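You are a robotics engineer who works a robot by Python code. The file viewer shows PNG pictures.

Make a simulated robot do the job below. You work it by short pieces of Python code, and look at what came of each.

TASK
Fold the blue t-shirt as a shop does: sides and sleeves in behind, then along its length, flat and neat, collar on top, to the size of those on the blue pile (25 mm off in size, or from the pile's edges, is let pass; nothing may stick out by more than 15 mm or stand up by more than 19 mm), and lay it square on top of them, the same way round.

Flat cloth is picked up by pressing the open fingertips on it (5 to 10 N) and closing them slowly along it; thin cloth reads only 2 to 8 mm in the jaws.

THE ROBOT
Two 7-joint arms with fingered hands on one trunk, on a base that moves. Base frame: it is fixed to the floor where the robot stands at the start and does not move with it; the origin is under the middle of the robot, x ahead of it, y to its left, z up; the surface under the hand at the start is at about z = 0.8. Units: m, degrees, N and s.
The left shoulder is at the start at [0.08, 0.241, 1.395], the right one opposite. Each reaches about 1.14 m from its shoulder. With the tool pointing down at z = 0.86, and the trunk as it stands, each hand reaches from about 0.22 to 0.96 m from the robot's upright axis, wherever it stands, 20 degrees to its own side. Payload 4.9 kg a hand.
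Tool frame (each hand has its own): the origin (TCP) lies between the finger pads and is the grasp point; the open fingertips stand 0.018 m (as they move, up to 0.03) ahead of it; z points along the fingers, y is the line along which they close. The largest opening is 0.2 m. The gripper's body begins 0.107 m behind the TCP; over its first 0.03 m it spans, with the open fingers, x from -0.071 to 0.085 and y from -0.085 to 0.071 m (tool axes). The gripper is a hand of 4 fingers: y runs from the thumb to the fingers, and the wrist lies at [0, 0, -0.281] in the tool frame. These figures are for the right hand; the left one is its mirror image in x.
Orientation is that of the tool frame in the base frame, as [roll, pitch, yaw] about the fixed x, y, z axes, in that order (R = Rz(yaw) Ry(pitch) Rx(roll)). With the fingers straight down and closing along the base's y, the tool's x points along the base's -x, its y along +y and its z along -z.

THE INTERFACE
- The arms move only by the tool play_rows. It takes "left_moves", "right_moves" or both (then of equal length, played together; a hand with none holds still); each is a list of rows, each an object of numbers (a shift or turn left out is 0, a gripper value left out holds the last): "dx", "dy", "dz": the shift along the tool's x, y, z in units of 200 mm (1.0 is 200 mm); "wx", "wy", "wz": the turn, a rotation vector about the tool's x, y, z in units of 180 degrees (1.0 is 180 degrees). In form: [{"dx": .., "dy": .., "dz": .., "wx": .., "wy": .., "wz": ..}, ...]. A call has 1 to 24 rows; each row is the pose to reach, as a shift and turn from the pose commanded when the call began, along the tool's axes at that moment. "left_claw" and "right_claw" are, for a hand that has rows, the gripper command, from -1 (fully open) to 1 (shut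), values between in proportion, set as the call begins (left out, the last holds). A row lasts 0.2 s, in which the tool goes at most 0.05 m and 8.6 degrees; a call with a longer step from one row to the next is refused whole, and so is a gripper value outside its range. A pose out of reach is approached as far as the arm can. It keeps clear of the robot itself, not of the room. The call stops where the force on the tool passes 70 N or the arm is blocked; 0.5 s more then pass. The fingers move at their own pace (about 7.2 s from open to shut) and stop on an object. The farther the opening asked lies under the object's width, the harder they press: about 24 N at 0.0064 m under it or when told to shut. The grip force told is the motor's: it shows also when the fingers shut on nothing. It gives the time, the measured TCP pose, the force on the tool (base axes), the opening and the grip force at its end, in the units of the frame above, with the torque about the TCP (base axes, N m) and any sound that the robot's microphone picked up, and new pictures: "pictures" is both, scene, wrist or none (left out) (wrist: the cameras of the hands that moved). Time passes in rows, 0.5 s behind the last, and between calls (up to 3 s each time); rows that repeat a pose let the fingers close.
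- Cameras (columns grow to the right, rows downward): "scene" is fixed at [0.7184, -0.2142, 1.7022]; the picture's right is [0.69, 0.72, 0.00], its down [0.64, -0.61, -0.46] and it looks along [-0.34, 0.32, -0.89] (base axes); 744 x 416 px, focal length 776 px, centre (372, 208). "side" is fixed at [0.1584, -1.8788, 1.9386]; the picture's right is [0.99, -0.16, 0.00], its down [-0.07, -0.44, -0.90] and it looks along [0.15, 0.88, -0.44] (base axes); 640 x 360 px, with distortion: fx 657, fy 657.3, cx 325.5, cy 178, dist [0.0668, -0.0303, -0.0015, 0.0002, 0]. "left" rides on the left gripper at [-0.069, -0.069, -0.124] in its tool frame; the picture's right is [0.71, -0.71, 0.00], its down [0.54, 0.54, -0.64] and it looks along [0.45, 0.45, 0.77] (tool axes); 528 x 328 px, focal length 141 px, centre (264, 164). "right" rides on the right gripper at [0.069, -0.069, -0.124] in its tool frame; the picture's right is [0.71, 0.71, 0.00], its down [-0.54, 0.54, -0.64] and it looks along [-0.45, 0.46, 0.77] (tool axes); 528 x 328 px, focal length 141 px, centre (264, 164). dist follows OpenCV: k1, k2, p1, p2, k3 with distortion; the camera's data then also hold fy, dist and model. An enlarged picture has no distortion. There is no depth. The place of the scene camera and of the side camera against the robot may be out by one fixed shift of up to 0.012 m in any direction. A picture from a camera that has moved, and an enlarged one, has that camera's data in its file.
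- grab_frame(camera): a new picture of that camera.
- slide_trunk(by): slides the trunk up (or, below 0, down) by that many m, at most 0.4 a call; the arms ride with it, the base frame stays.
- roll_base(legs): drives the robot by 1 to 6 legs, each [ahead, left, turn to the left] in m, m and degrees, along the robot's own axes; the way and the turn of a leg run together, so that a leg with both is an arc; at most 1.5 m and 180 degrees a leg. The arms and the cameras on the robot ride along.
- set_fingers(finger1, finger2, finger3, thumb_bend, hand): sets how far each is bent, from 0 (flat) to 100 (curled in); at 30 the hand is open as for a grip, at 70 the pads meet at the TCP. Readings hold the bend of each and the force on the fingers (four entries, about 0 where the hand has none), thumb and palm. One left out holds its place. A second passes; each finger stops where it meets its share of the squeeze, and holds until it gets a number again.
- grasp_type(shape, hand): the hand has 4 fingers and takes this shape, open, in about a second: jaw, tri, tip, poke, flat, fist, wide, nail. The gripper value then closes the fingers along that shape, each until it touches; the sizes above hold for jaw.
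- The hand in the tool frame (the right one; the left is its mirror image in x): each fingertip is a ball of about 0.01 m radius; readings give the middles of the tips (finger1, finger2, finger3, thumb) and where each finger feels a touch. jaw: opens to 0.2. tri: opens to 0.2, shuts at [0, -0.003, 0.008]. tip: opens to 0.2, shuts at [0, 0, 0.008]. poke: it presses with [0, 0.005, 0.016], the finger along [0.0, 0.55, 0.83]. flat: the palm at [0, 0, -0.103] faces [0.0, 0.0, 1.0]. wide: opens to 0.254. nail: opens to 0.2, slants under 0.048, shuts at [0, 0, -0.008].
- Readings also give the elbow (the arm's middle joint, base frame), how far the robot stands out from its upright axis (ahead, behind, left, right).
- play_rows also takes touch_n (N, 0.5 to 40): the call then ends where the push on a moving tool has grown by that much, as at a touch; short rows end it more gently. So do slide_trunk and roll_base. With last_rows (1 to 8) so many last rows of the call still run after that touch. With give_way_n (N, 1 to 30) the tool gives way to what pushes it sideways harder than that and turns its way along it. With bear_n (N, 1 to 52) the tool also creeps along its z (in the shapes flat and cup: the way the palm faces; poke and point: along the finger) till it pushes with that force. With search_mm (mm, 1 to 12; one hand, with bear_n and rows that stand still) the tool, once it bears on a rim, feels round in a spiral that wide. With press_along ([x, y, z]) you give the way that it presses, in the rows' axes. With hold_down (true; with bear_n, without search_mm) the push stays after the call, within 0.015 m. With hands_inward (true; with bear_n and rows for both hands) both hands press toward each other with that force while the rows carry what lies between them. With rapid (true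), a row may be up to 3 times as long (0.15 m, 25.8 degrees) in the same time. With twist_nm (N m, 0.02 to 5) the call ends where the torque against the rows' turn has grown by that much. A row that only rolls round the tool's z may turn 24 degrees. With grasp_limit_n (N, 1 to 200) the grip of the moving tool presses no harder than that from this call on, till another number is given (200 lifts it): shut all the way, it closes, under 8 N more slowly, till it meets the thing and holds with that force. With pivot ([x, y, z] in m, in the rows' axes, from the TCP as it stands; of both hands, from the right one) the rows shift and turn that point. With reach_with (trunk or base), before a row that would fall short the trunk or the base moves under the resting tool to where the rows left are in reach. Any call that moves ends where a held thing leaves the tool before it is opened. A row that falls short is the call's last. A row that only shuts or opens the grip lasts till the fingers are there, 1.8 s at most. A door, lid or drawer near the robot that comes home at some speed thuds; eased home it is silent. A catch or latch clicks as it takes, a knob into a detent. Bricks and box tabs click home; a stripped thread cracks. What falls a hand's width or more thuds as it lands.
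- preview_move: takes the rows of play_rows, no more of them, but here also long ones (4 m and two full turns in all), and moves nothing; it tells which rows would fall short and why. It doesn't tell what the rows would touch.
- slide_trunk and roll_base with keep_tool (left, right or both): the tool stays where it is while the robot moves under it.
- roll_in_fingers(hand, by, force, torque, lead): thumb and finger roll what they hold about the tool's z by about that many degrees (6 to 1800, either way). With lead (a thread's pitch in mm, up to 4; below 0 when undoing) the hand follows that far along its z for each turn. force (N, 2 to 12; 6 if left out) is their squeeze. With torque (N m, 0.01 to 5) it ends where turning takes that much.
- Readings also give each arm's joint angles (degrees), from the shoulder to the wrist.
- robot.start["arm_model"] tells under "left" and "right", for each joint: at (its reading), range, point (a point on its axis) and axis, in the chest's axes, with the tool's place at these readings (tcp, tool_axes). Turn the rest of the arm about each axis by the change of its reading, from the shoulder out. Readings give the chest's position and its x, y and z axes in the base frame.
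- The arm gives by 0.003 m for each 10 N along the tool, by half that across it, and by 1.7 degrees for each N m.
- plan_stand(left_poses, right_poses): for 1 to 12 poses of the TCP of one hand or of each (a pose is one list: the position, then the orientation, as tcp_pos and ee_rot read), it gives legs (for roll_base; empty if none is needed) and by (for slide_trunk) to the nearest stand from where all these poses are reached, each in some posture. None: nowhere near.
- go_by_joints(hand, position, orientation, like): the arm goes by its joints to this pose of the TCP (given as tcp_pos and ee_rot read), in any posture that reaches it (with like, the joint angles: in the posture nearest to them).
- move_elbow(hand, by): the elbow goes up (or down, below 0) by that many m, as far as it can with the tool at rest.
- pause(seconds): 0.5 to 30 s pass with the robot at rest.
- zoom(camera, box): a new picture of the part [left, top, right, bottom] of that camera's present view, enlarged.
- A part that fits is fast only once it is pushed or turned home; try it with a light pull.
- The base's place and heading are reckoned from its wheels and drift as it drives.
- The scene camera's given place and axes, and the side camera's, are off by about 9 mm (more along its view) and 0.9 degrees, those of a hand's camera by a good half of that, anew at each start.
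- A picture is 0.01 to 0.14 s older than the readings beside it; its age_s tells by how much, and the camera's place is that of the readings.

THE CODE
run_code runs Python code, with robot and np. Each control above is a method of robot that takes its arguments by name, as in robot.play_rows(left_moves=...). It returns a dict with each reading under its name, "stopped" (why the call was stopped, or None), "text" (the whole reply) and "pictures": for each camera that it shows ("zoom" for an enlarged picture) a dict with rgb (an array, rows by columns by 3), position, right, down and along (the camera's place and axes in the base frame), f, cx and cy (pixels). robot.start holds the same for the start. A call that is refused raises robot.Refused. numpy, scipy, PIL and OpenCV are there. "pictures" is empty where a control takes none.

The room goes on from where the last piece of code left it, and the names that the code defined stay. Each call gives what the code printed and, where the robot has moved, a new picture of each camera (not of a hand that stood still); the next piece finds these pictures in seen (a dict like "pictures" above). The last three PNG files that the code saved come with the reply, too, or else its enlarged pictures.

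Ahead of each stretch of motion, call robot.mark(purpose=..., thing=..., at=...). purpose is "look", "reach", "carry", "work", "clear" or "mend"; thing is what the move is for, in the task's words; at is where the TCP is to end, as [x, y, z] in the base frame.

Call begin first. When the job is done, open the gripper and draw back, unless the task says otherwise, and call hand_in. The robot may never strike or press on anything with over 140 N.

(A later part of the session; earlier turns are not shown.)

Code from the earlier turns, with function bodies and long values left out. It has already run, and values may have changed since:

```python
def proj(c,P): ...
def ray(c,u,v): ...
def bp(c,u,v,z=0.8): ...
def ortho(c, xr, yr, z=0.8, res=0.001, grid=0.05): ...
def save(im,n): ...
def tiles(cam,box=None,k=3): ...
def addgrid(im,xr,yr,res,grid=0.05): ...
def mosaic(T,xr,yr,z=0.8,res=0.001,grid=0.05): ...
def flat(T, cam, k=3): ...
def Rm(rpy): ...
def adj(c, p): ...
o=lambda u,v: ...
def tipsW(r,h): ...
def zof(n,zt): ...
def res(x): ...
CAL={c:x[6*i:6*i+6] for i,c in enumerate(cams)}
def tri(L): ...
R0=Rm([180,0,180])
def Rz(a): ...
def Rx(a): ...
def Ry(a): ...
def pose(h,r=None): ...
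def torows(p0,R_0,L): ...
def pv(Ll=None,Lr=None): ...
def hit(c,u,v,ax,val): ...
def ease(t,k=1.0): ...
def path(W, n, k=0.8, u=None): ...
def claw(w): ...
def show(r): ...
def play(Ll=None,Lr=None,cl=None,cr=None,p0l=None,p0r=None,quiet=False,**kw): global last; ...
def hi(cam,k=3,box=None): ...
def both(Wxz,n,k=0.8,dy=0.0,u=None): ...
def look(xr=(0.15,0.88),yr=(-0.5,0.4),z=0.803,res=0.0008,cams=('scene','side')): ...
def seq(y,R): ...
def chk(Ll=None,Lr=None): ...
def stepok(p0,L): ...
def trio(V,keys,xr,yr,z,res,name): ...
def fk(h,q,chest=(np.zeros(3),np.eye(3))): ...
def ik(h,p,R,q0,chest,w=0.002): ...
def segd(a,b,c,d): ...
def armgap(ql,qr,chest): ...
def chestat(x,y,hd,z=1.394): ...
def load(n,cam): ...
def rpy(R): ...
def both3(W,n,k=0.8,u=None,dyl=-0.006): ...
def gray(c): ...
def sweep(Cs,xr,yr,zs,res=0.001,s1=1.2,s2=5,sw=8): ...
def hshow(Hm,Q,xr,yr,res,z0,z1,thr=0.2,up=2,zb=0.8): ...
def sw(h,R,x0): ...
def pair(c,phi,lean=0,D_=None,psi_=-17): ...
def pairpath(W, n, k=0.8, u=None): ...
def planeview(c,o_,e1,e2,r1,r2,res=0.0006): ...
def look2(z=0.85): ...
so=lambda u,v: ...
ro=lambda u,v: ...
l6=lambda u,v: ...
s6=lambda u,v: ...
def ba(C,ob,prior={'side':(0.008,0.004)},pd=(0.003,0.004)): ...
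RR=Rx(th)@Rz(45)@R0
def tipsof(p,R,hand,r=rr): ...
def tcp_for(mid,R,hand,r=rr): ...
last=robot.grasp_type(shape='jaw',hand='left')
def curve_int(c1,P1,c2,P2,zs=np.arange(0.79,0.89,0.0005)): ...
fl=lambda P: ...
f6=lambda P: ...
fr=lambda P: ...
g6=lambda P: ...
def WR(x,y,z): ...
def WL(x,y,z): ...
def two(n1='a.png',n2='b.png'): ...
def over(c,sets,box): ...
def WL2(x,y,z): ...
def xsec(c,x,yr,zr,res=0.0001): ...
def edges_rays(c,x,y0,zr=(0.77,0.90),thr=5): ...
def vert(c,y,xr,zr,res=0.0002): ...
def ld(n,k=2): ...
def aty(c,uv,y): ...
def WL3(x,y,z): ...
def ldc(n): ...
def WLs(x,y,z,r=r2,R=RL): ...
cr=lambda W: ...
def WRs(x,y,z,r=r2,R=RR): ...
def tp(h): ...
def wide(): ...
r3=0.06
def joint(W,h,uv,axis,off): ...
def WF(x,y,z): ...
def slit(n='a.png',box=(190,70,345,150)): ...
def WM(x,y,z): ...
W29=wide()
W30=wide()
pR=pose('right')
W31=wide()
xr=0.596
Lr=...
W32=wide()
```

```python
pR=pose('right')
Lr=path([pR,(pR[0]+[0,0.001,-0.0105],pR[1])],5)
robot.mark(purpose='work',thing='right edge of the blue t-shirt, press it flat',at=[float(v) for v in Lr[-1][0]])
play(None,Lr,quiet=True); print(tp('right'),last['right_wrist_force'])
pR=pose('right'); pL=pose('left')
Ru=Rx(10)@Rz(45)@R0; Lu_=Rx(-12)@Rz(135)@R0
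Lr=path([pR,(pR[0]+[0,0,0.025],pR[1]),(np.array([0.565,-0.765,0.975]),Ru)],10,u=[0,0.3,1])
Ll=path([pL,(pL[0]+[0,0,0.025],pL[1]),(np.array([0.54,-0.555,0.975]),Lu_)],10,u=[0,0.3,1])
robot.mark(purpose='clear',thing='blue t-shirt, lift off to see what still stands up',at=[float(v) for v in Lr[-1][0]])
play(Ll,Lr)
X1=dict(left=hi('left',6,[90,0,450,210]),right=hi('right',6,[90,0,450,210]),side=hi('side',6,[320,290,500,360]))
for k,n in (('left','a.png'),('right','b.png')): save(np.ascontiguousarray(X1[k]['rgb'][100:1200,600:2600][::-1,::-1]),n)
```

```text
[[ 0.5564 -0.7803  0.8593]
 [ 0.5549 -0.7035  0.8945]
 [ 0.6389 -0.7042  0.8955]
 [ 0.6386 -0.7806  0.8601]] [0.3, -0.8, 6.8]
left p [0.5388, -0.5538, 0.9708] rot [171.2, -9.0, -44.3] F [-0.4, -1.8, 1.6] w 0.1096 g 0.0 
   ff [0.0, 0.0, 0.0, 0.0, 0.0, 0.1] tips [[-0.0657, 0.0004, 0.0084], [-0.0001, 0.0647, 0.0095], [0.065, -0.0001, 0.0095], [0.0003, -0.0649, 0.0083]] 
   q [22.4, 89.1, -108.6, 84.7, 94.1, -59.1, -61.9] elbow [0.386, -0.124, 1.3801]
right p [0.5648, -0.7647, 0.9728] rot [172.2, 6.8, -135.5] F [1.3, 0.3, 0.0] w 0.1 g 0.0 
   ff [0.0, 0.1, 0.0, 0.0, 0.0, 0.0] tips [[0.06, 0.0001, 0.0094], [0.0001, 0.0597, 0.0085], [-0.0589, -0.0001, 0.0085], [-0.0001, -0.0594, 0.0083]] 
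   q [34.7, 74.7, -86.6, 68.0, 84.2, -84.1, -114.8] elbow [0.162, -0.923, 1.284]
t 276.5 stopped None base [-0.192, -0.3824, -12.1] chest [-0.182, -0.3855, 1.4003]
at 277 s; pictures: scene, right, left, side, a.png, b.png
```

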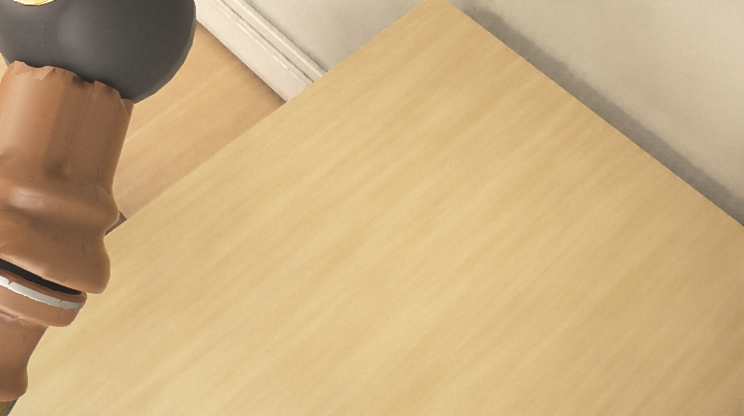

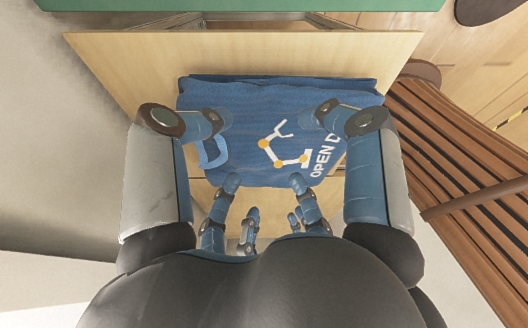

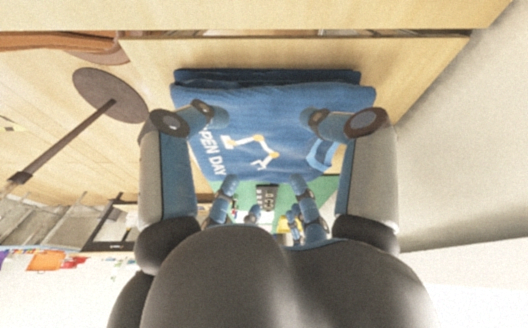

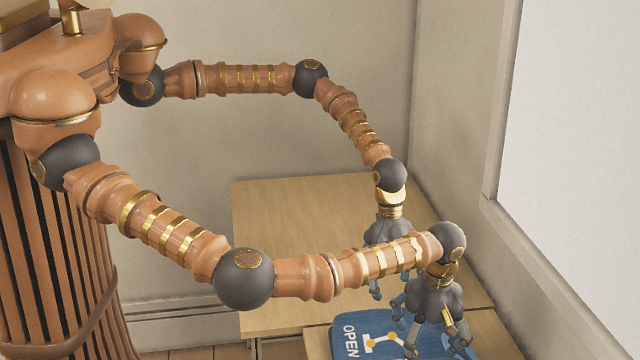

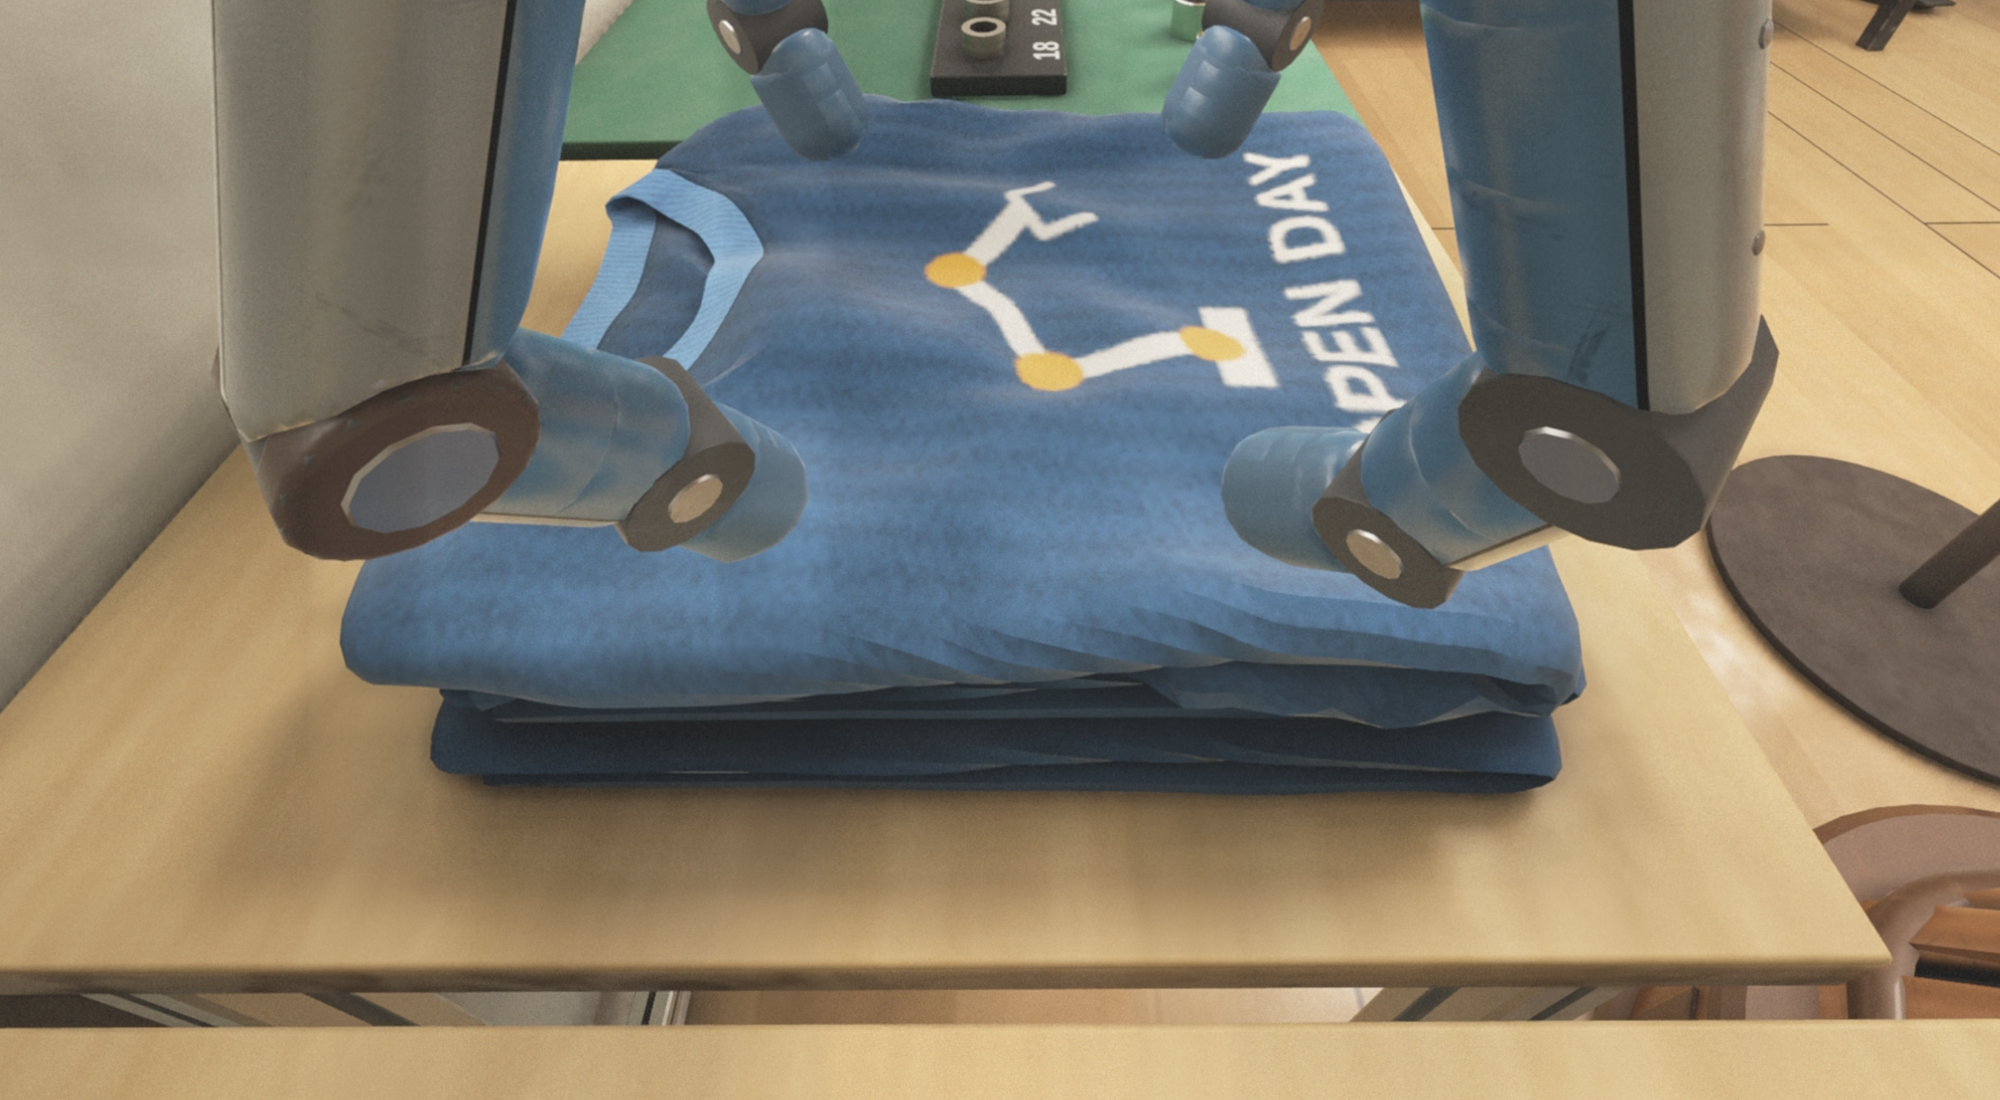

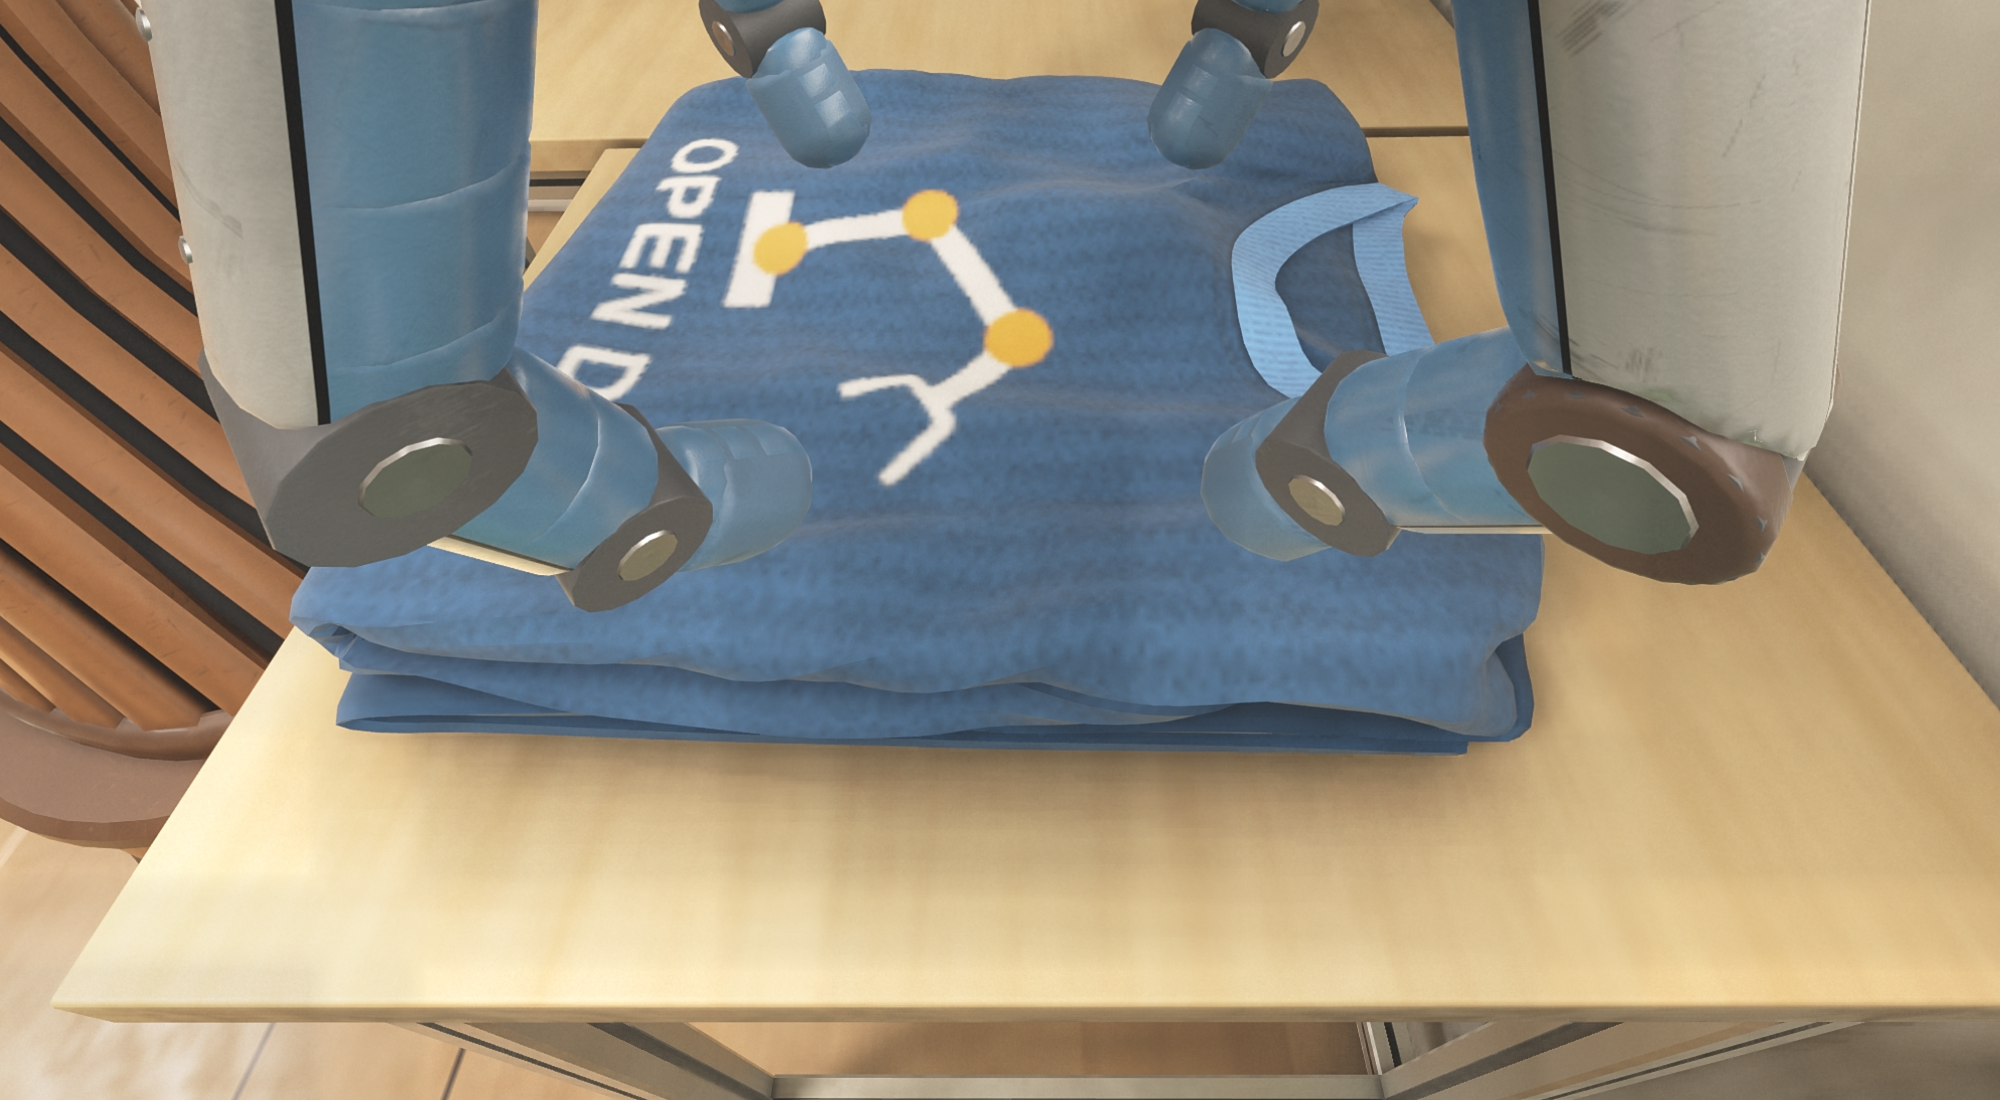

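```python
def avg(cam,k,box,n=3):
    cs=[hi(cam,k,box) for _ in range(n)]; c=dict(cs[0]); c['rgb']=np.mean([i['rgb'].astype(np.float32) for i in cs],0).astype(np.uint8); return c
X1['left']=avg('left',6,[130,60,400,200],3)
xr_,yr_=(0.35,0.76),(-0.83,-0.49)
Hm,Q,xs,ys=sweep([X1['left'],X1['right']],xr_,yr_,np.arange(0.84,0.895,0.001),res=0.001,s1=1.0,s2=4,sw=6)
save(hshow(Hm,Q,xr_,yr_,0.001,0.845,0.885,thr=0.25,up=3),'a.png')
save(np.hstack([ortho(X1[k],(0.34,0.77),(-0.84,-0.48),z=0.858,res=0.00045,grid=0.02) for k in ('left','right')]),'b.png')
print(X1['left']['position'],X1['right']['position'])
```

```text
[ 0.53897641 -0.42644002  1.07576835] [ 0.56821873 -0.88333717  1.07837048]
at 277 s; pictures: a.png, b.png
```

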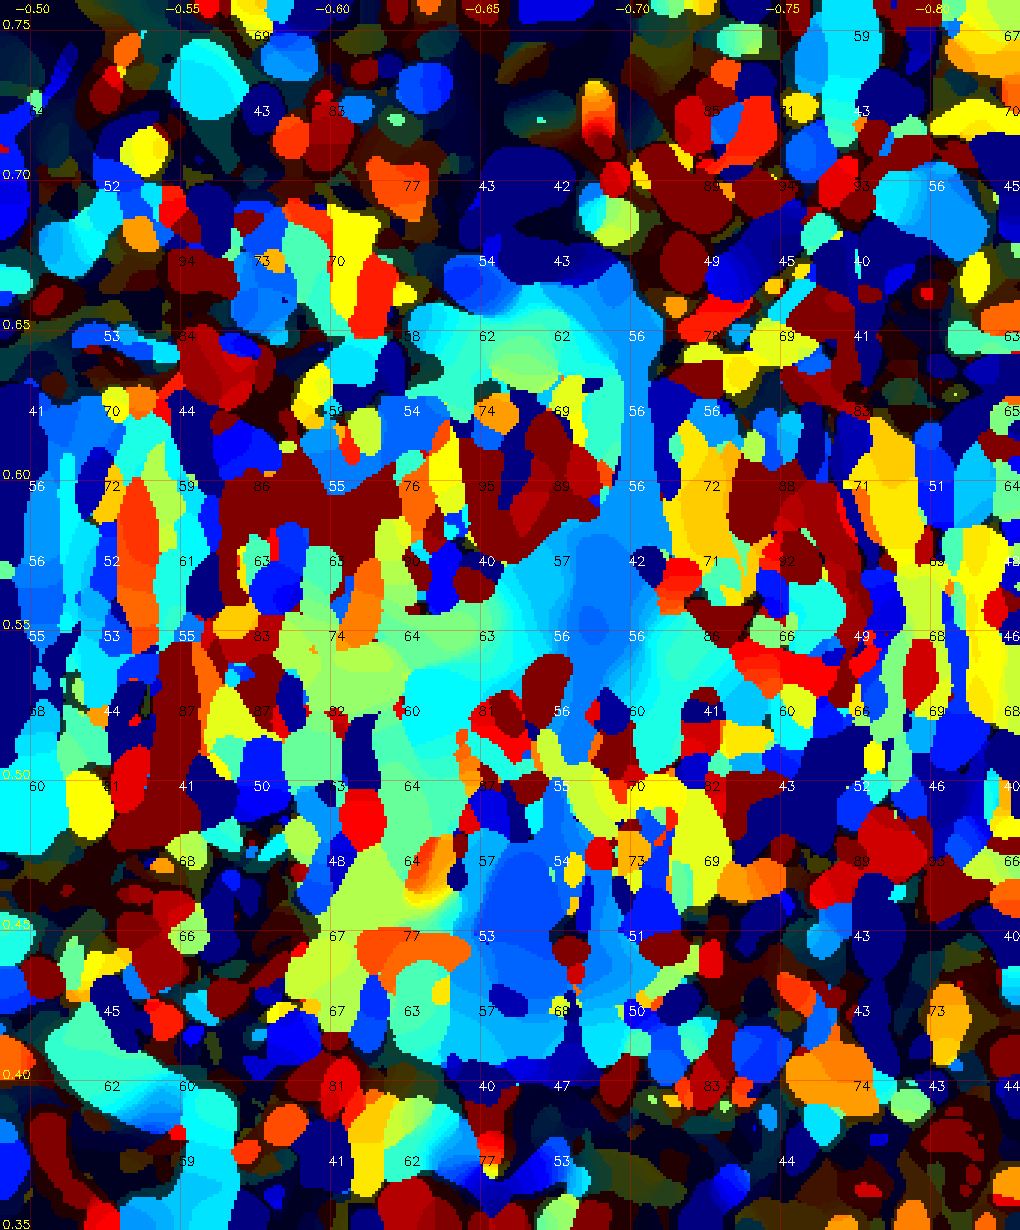

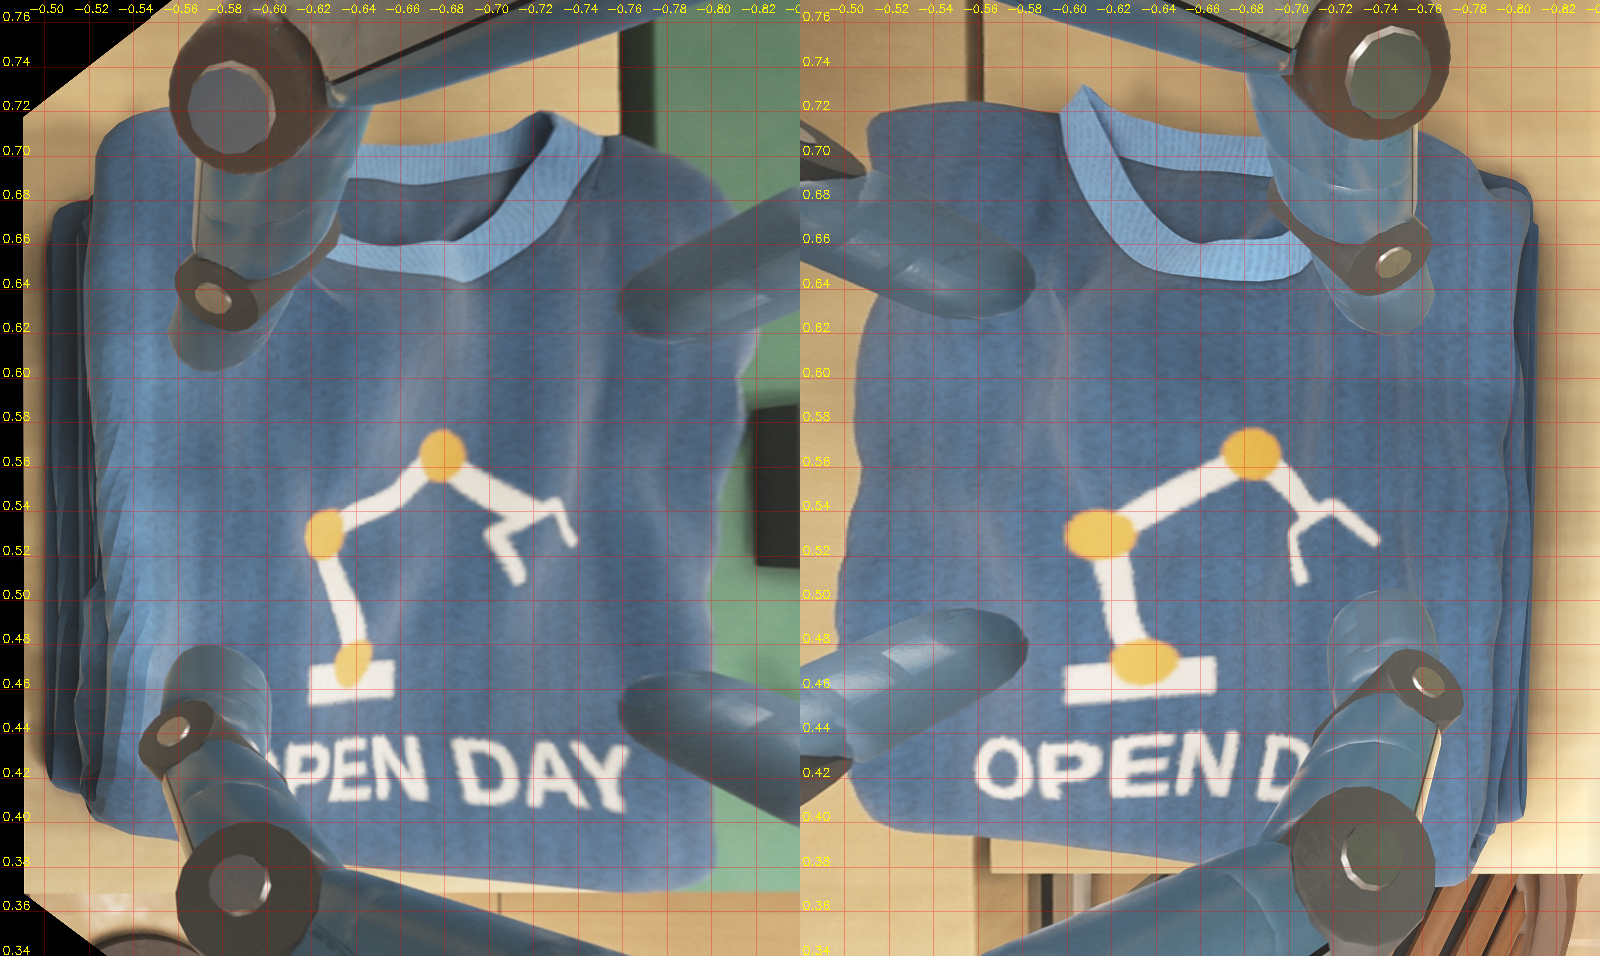

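```python
X2=wide()
c=robot.zoom(camera='side',box=[200,100,460,250])['pictures']['zoom']
print(proj(adj(c,CAL['side']) if 'side' in CAL else c,np.array([[0.55,-0.66,0.85]])))
s=robot.grab_frame(camera='side')['pictures']['side']
save(s['rgb'],'c.png')
```

```text
[[496.65292101 595.45474182]]
at 277 s; pictures: a.png, b.png, c.png
```

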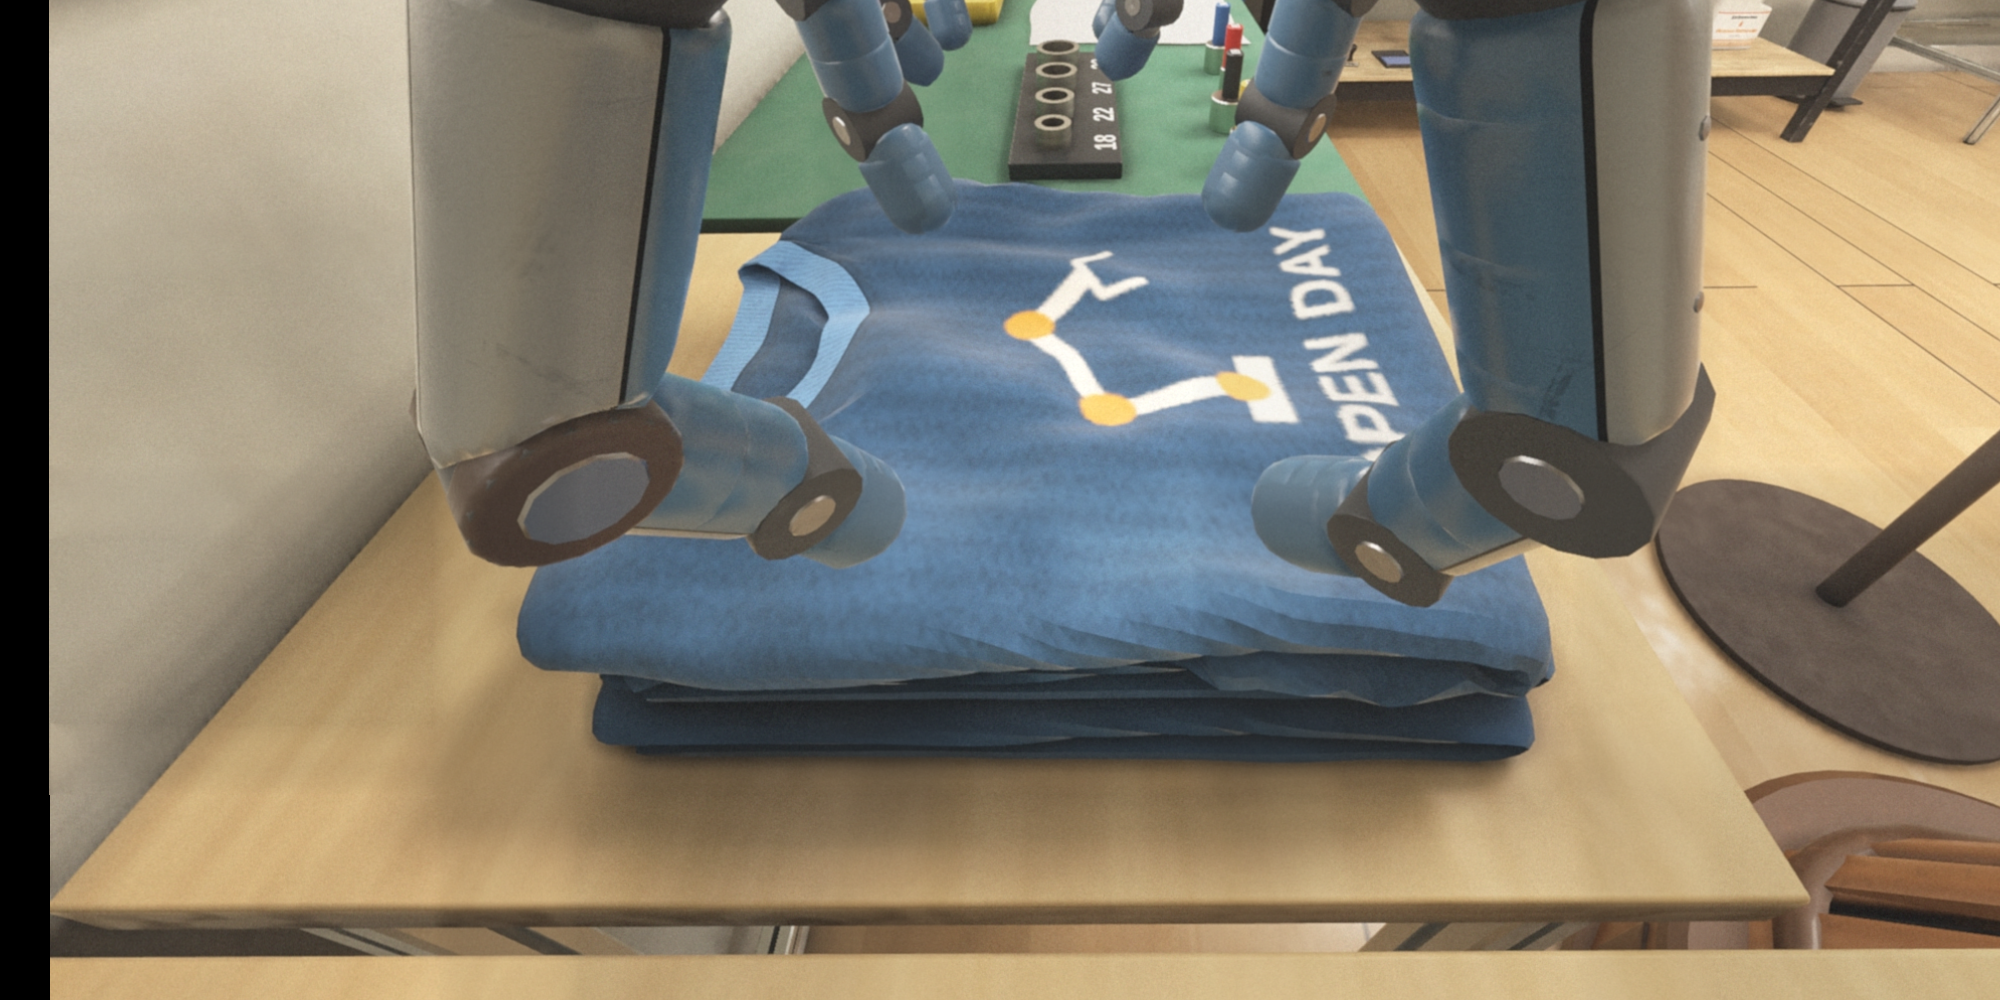

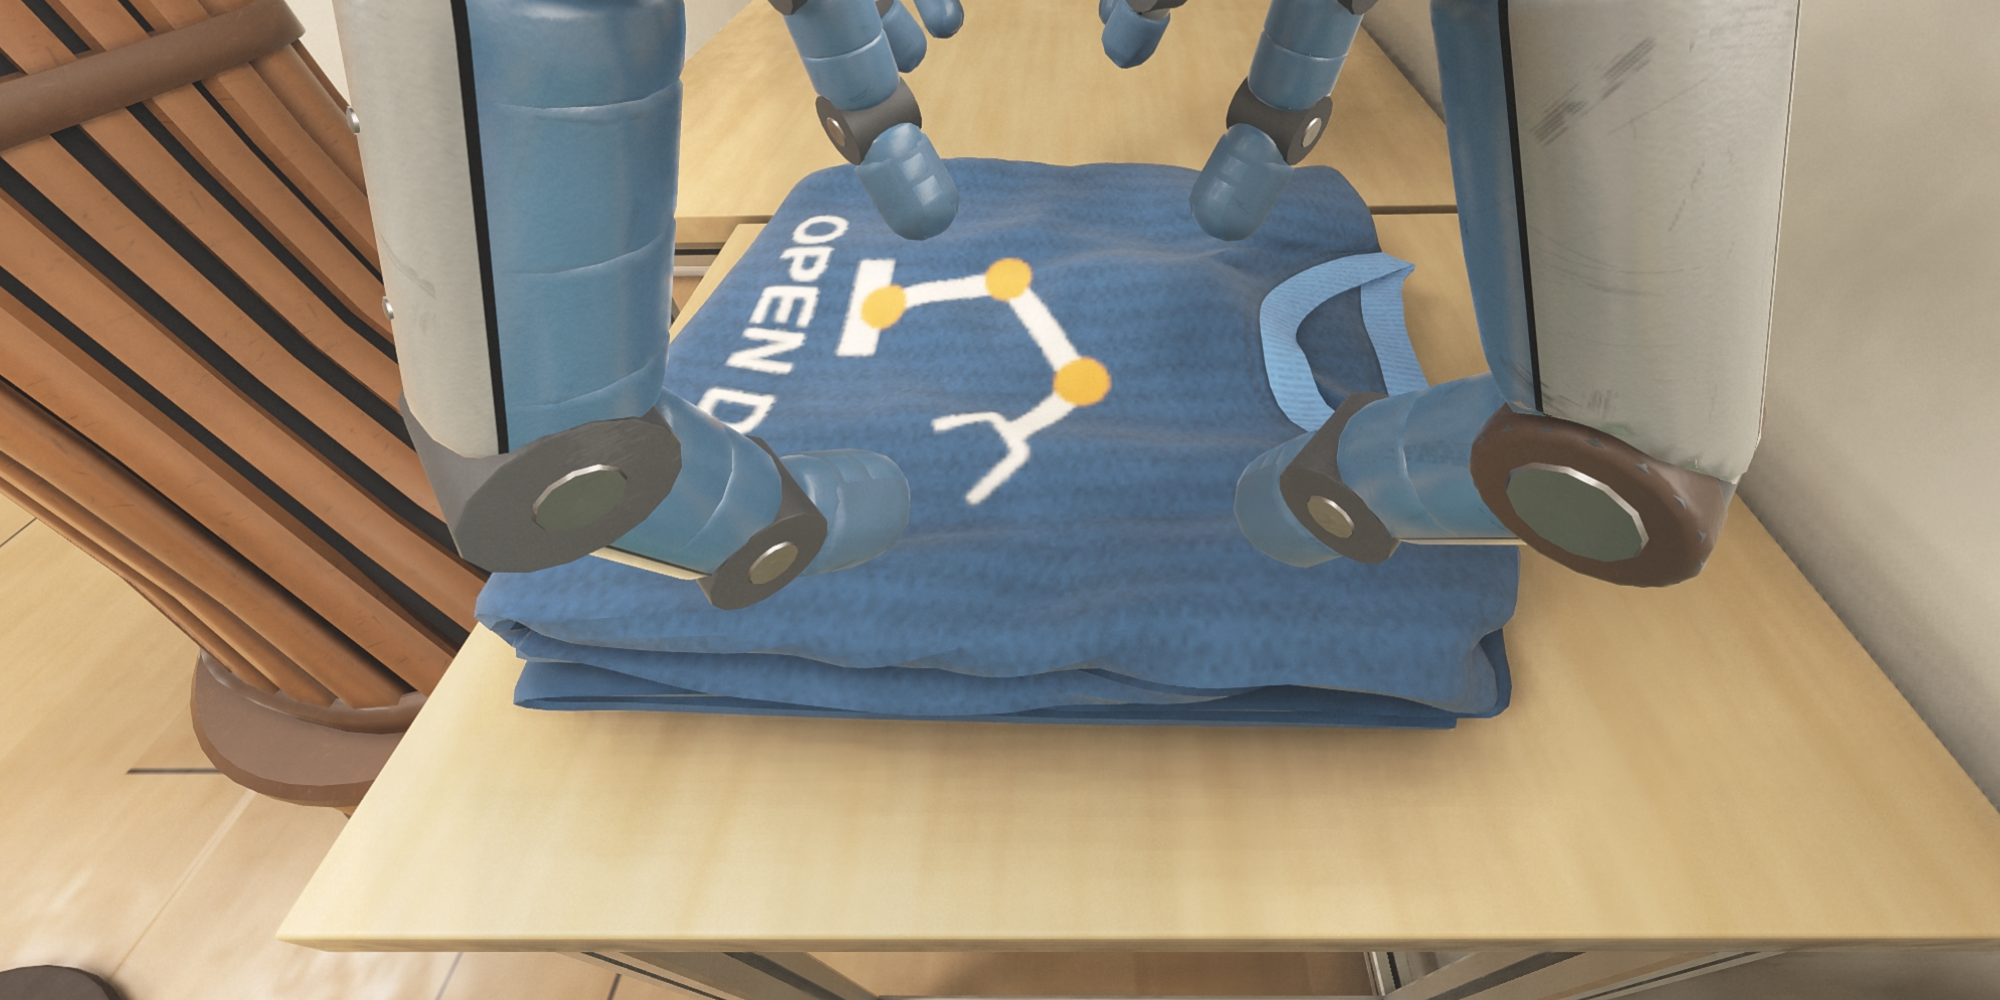

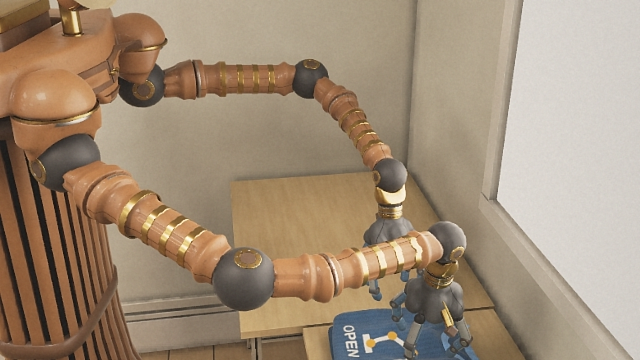

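```python
def U(p): return (2400-p[0],1100-p[1])
print('+y ridge from right cam')
for p in [(800,180),(830,165),(960,157),(1010,160),(1060,166),(1110,163),(1170,166),(1320,167),(1345,177)]:
    print(p,[aty(X2['right'],U(p),y) for y in (-0.535,-0.55)])
print('-y ridge from left cam')
for p in [(800,215),(850,190),(960,180),(1030,184),(1090,190),(1140,196),(1190,193),(1330,193),(1360,200)]:
    print(p,[aty(X2['left'],U(p),y) for y in (-0.785,-0.77)])
# print and collar triangulation
pairs={'j1':((1243,386),(884,306)),'j2':((1108,409),(1009,278)),'j3':((1029,325),(1082,381)),'g1':((1110,255),(972,500)),'g2':((1144,281),(935,425)),'bar1':((1270,356),(836,354)),'bar2':((1297,421),(895,259))}
for k,(a,b) in pairs.items():
    print(k,tri([(X2['left'],*U(a)),(X2['right'],*U(b))]))
print(pose('left')[0],pose('right')[0]); print(tp('left'));print(tp('right'))
```

```text
+y ridge from right cam
(800, 180) [array([ 0.4041, -0.535 ,  0.8669]), array([ 0.4112, -0.55  ,  0.876 ])]
(830, 165) [array([ 0.4237, -0.535 ,  0.8765]), array([ 0.4299, -0.55  ,  0.8852])]
(960, 157) [array([ 0.4978, -0.535 ,  0.8808]), array([ 0.5009, -0.55  ,  0.8893])]
(1010, 160) [array([ 0.5257, -0.535 ,  0.8785]), array([ 0.5275, -0.55  ,  0.8871])]
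(1060, 166) [array([ 0.5537, -0.535 ,  0.8743]), array([ 0.5543, -0.55  ,  0.8831])]
(1110, 163) [array([ 0.5819, -0.535 ,  0.8759]), array([ 0.5813, -0.55  ,  0.8846])]
(1170, 166) [array([ 0.6159, -0.535 ,  0.8736]), array([ 0.6138, -0.55  ,  0.8824])]
(1320, 167) [array([ 0.7007, -0.535 ,  0.8719]), array([ 0.695 , -0.55  ,  0.8808])]
(1345, 177) [array([ 0.7163, -0.535 ,  0.8651]), array([ 0.71  , -0.55  ,  0.8743])]
-y ridge from left cam
(800, 215) [array([ 0.7089, -0.785 ,  0.8535]), array([ 0.7018, -0.77  ,  0.8628])]
(850, 190) [array([ 0.6755, -0.785 ,  0.8705]), array([ 0.6698, -0.77  ,  0.8791])]
(960, 180) [array([ 0.6107, -0.785 ,  0.8768]), array([ 0.6077, -0.77  ,  0.8851])]
(1030, 184) [array([ 0.5704, -0.785 ,  0.874 ]), array([ 0.5691, -0.77  ,  0.8825])]
(1090, 190) [array([ 0.5357, -0.785 ,  0.8699]), array([ 0.5359, -0.77  ,  0.8785])]
(1140, 196) [array([ 0.5065, -0.785 ,  0.8658]), array([ 0.5078, -0.77  ,  0.8746])]
(1190, 193) [array([ 0.4774, -0.785 ,  0.8677]), array([ 0.48  , -0.77  ,  0.8764])]
(1330, 193) [array([ 0.3959, -0.785 ,  0.8673]), array([ 0.4019, -0.77  ,  0.876 ])]
(1360, 200) [array([ 0.3773, -0.785 ,  0.8625]), array([ 0.3841, -0.77  ,  0.8715])]
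Traceback (most recent call last):
  File "code127", line 12, in <module>
    print(k,tri([(X2['left'],*U(a)),(X2['right'],*U(b))]))
            ~~~^^^^^^^^^^^^^^^^^^^^^^^^^^^^^^^^^^^^^^^^^^
  File "code7", line 4, in tri
    for c,uv in L:
        ^^^^
ValueError: too many values to unpack (expected 2)
at 277 s; pictures: none, as the robot has not moved
```

```python
for k,(a,b) in pairs.items():
    print(k,tri([(X2['left'],U(a)),(X2['right'],U(b))]))
print(pose('left')[0],pose('right')[0]); print(tp('left'));print(tp('right'))
print(X2['left']['position'],X2['right']['position'])
oL=ortho(X2['left'],(0.34,0.77),(-0.84,-0.48),z=0.87,res=0.0005)
oR=ortho(X2['right'],(0.34,0.77),(-0.84,-0.48),z=0.87,res=0.0005)
save(np.hstack([oL,oR]),'a.png')
```

```text
j1 (array([ 0.47273641, -0.63672289,  0.86003906]), [array([ 1.1, -0.3]), array([1. , 0.2])])
j2 (array([ 0.53025861, -0.62099934,  0.86330372]), [array([ 1.3, -0.2]), array([1.1, 0. ])])
j3 (array([ 0.56569012, -0.68118797,  0.85605419]), [array([ 0.3, -0. ]), array([ 0.3, -0. ])])
g1 (array([ 0.52573035, -0.73831812,  0.85639524]), [array([ 0.9, -0.1]), array([1.4, 0. ])])
g2 (array([ 0.5090159 , -0.70842877,  0.86153884]), [array([-0.3,  0.1]), array([-0.4, -0. ])])
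bar1 (array([ 0.45526662, -0.66160045,  0.85374975]), [array([ 1.3, -0.4]), array([1.4, 0.3])])
bar2 (array([ 0.46589272, -0.60756513,  0.86801772]), [array([20.6, -5.8]), array([16.1,  4.5])])
[ 0.5388 -0.5538  0.9708] [ 0.5648 -0.7647  0.9728]
[[ 0.4921 -0.5106  0.9524]
 [ 0.493  -0.6005  0.9713]
 [ 0.5849 -0.6006  0.9717]
 [ 0.5849 -0.511   0.9529]]
[[ 0.5221 -0.8047  0.9565]
 [ 0.5225 -0.7217  0.9725]
 [ 0.6065 -0.7223  0.9714]
 [ 0.6067 -0.8045  0.9566]]
[ 0.53897641 -0.42644002  1.07576835] [ 0.56821873 -0.88333717  1.07837048]
at 277 s; pictures: a.png
```

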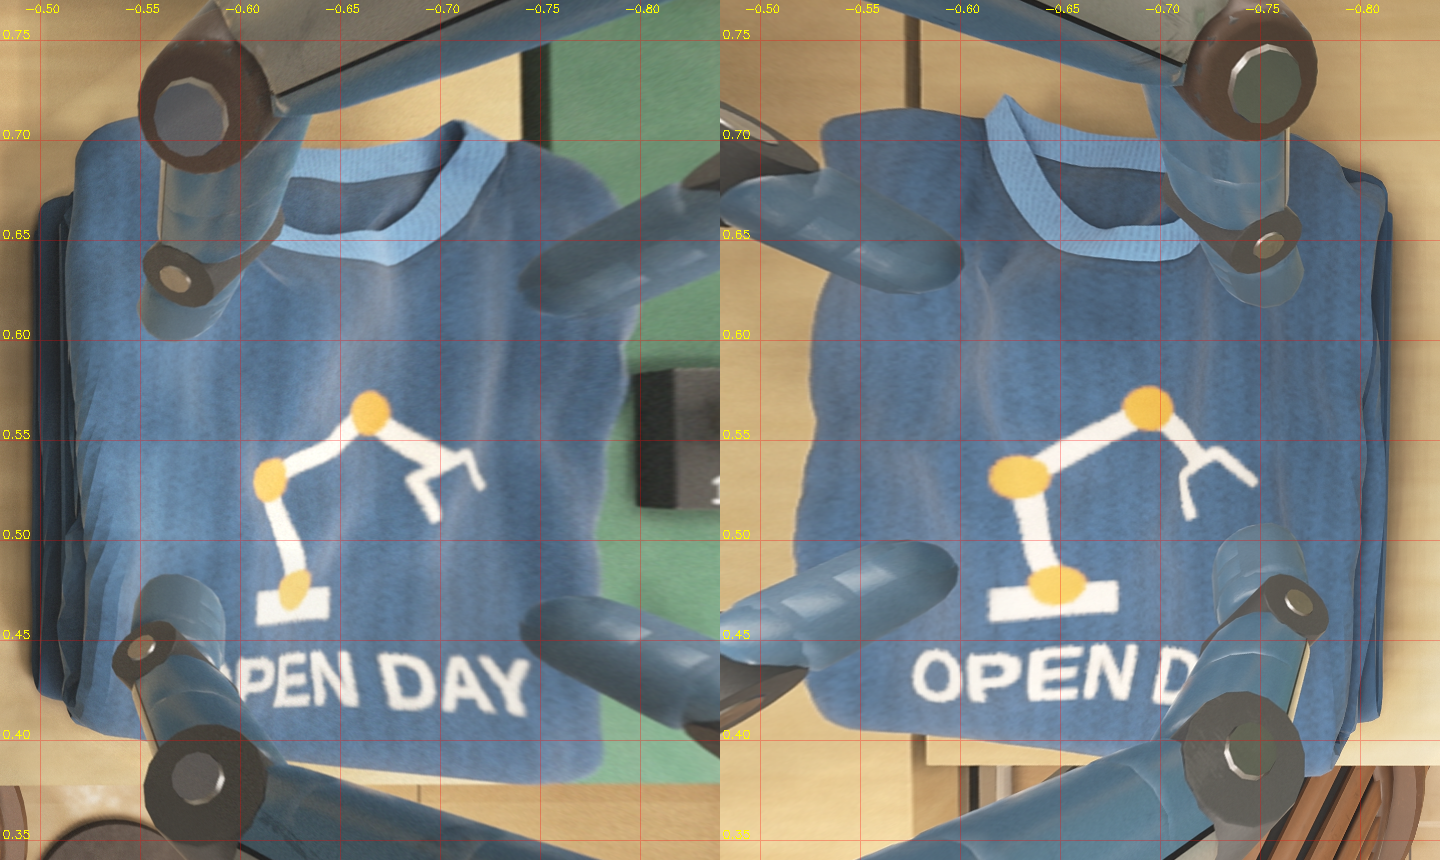

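```python
for h in ('left','right'):
    p,R=pose(h); print(h,np.round((tp(h)-p)@R,4))
```

```text
left [[-0.0657  0.0004  0.0084]
 [-0.0001  0.0647  0.0095]
 [ 0.065  -0.0002  0.0095]
 [ 0.0003 -0.0649  0.0083]]
right [[ 0.06    0.0001  0.0094]
 [ 0.0001  0.0597  0.0085]
 [-0.0589 -0.0001  0.0085]
 [-0.0001 -0.0594  0.0083]]
at 277 s; pictures: none, as the robot has not moved
```

```python
pl,Rl=pose('left'); pr,Rr=pose('right')
RL2=Rx(-13)@Rz(135)@R0; RR2=Rx(13)@Rz(45)@R0
rl,rr_=0.0425,0.0425
def TL(x,y,z): return (tcp_for([x,y,z],RL2,'left',rl),RL2)
def TR(x,y,z): return (tcp_for([x,y,z],RR2,'right',rr_),RR2)
Ll=path([(pl,Rl),TL(0.482,-0.544,0.905),TL(0.482,-0.544,0.857)],11)
Lr=path([(pr,Rr),TR(0.615,-0.780,0.905),TR(0.615,-0.780,0.857)],11)
Ll+=[Ll[-1]]*2; Lr+=[Lr[-1]]*2
print(np.round(tipsof(*Ll[-1],'left',rl),3)); print(np.round(tipsof(*Lr[-1],'right',rr_),3))
if chk(Ll,Lr):
    robot.mark(purpose='work',thing='blue t-shirt: press its edges flat',at=Ll[-1][0].tolist())
    play(Ll,Lr,claw(0.065),claw(0.065))
    print(tp('left'));print(tp('right'))
    X3=wide()
```

```text
[[ 0.452 -0.544  0.857]
 [ 0.452 -0.603  0.871]
 [ 0.512 -0.603  0.871]
 [ 0.512 -0.544  0.857]]
[[ 0.585 -0.78   0.857]
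 [ 0.585 -0.721  0.871]
 [ 0.645 -0.721  0.871]
 [ 0.645 -0.78   0.857]]
every row is in reach

left p [0.4827, -0.5707, 0.8733] rot [171.2, -9.3, -44.4] F [0.5, 1.8, 6.3] w 0.0644 g 0.0 
   ff [0.0, 0.1, 0.1, 0.0, 0.0, 0.0] tips [[-0.0424, 0.0005, 0.0083], [0.0006, 0.0418, 0.0079], [0.0424, 0.0, 0.0075], [0.0007, -0.0415, 0.0081]] 
   q [19.8, 83.0, -114.7, 86.6, 85.2, -52.3, -53.9] elbow [0.382, -0.144, 1.328]
right p [0.616, -0.7529, 0.8742] rot [171.2, 9.3, -135.4] F [1.0, -0.1, 7.2] w 0.0647 g 0.1 
   ff [0.0, 0.1, 0.0, 0.0, 0.1, 0.0] tips [[0.0414, 0.0004, 0.0087], [0.0005, 0.042, 0.0079], [-0.0416, -0.0003, 0.0076], [-0.0004, -0.0412, 0.0083]] 
   q [22.5, 69.2, -84.1, 43.4, 84.1, -76.5, -128.7] elbow [0.205, -0.841, 1.245]
t 279.6 stopped None base [-0.192, -0.3824, -12.1] chest [-0.1834, -0.3849, 1.3998]
[[ 0.4525 -0.5436  0.8584]
 [ 0.4535 -0.6017  0.872 ]
 [ 0.5126 -0.6016  0.8728]
 [ 0.5127 -0.5444  0.8592]]
[[ 0.5867 -0.7794  0.8591]
 [ 0.5858 -0.7227  0.8728]
 [ 0.6455 -0.7226  0.8735]
 [ 0.6456 -0.7791  0.8599]]
at 280 s; pictures: scene, right, left, side, a.png, b.png
```

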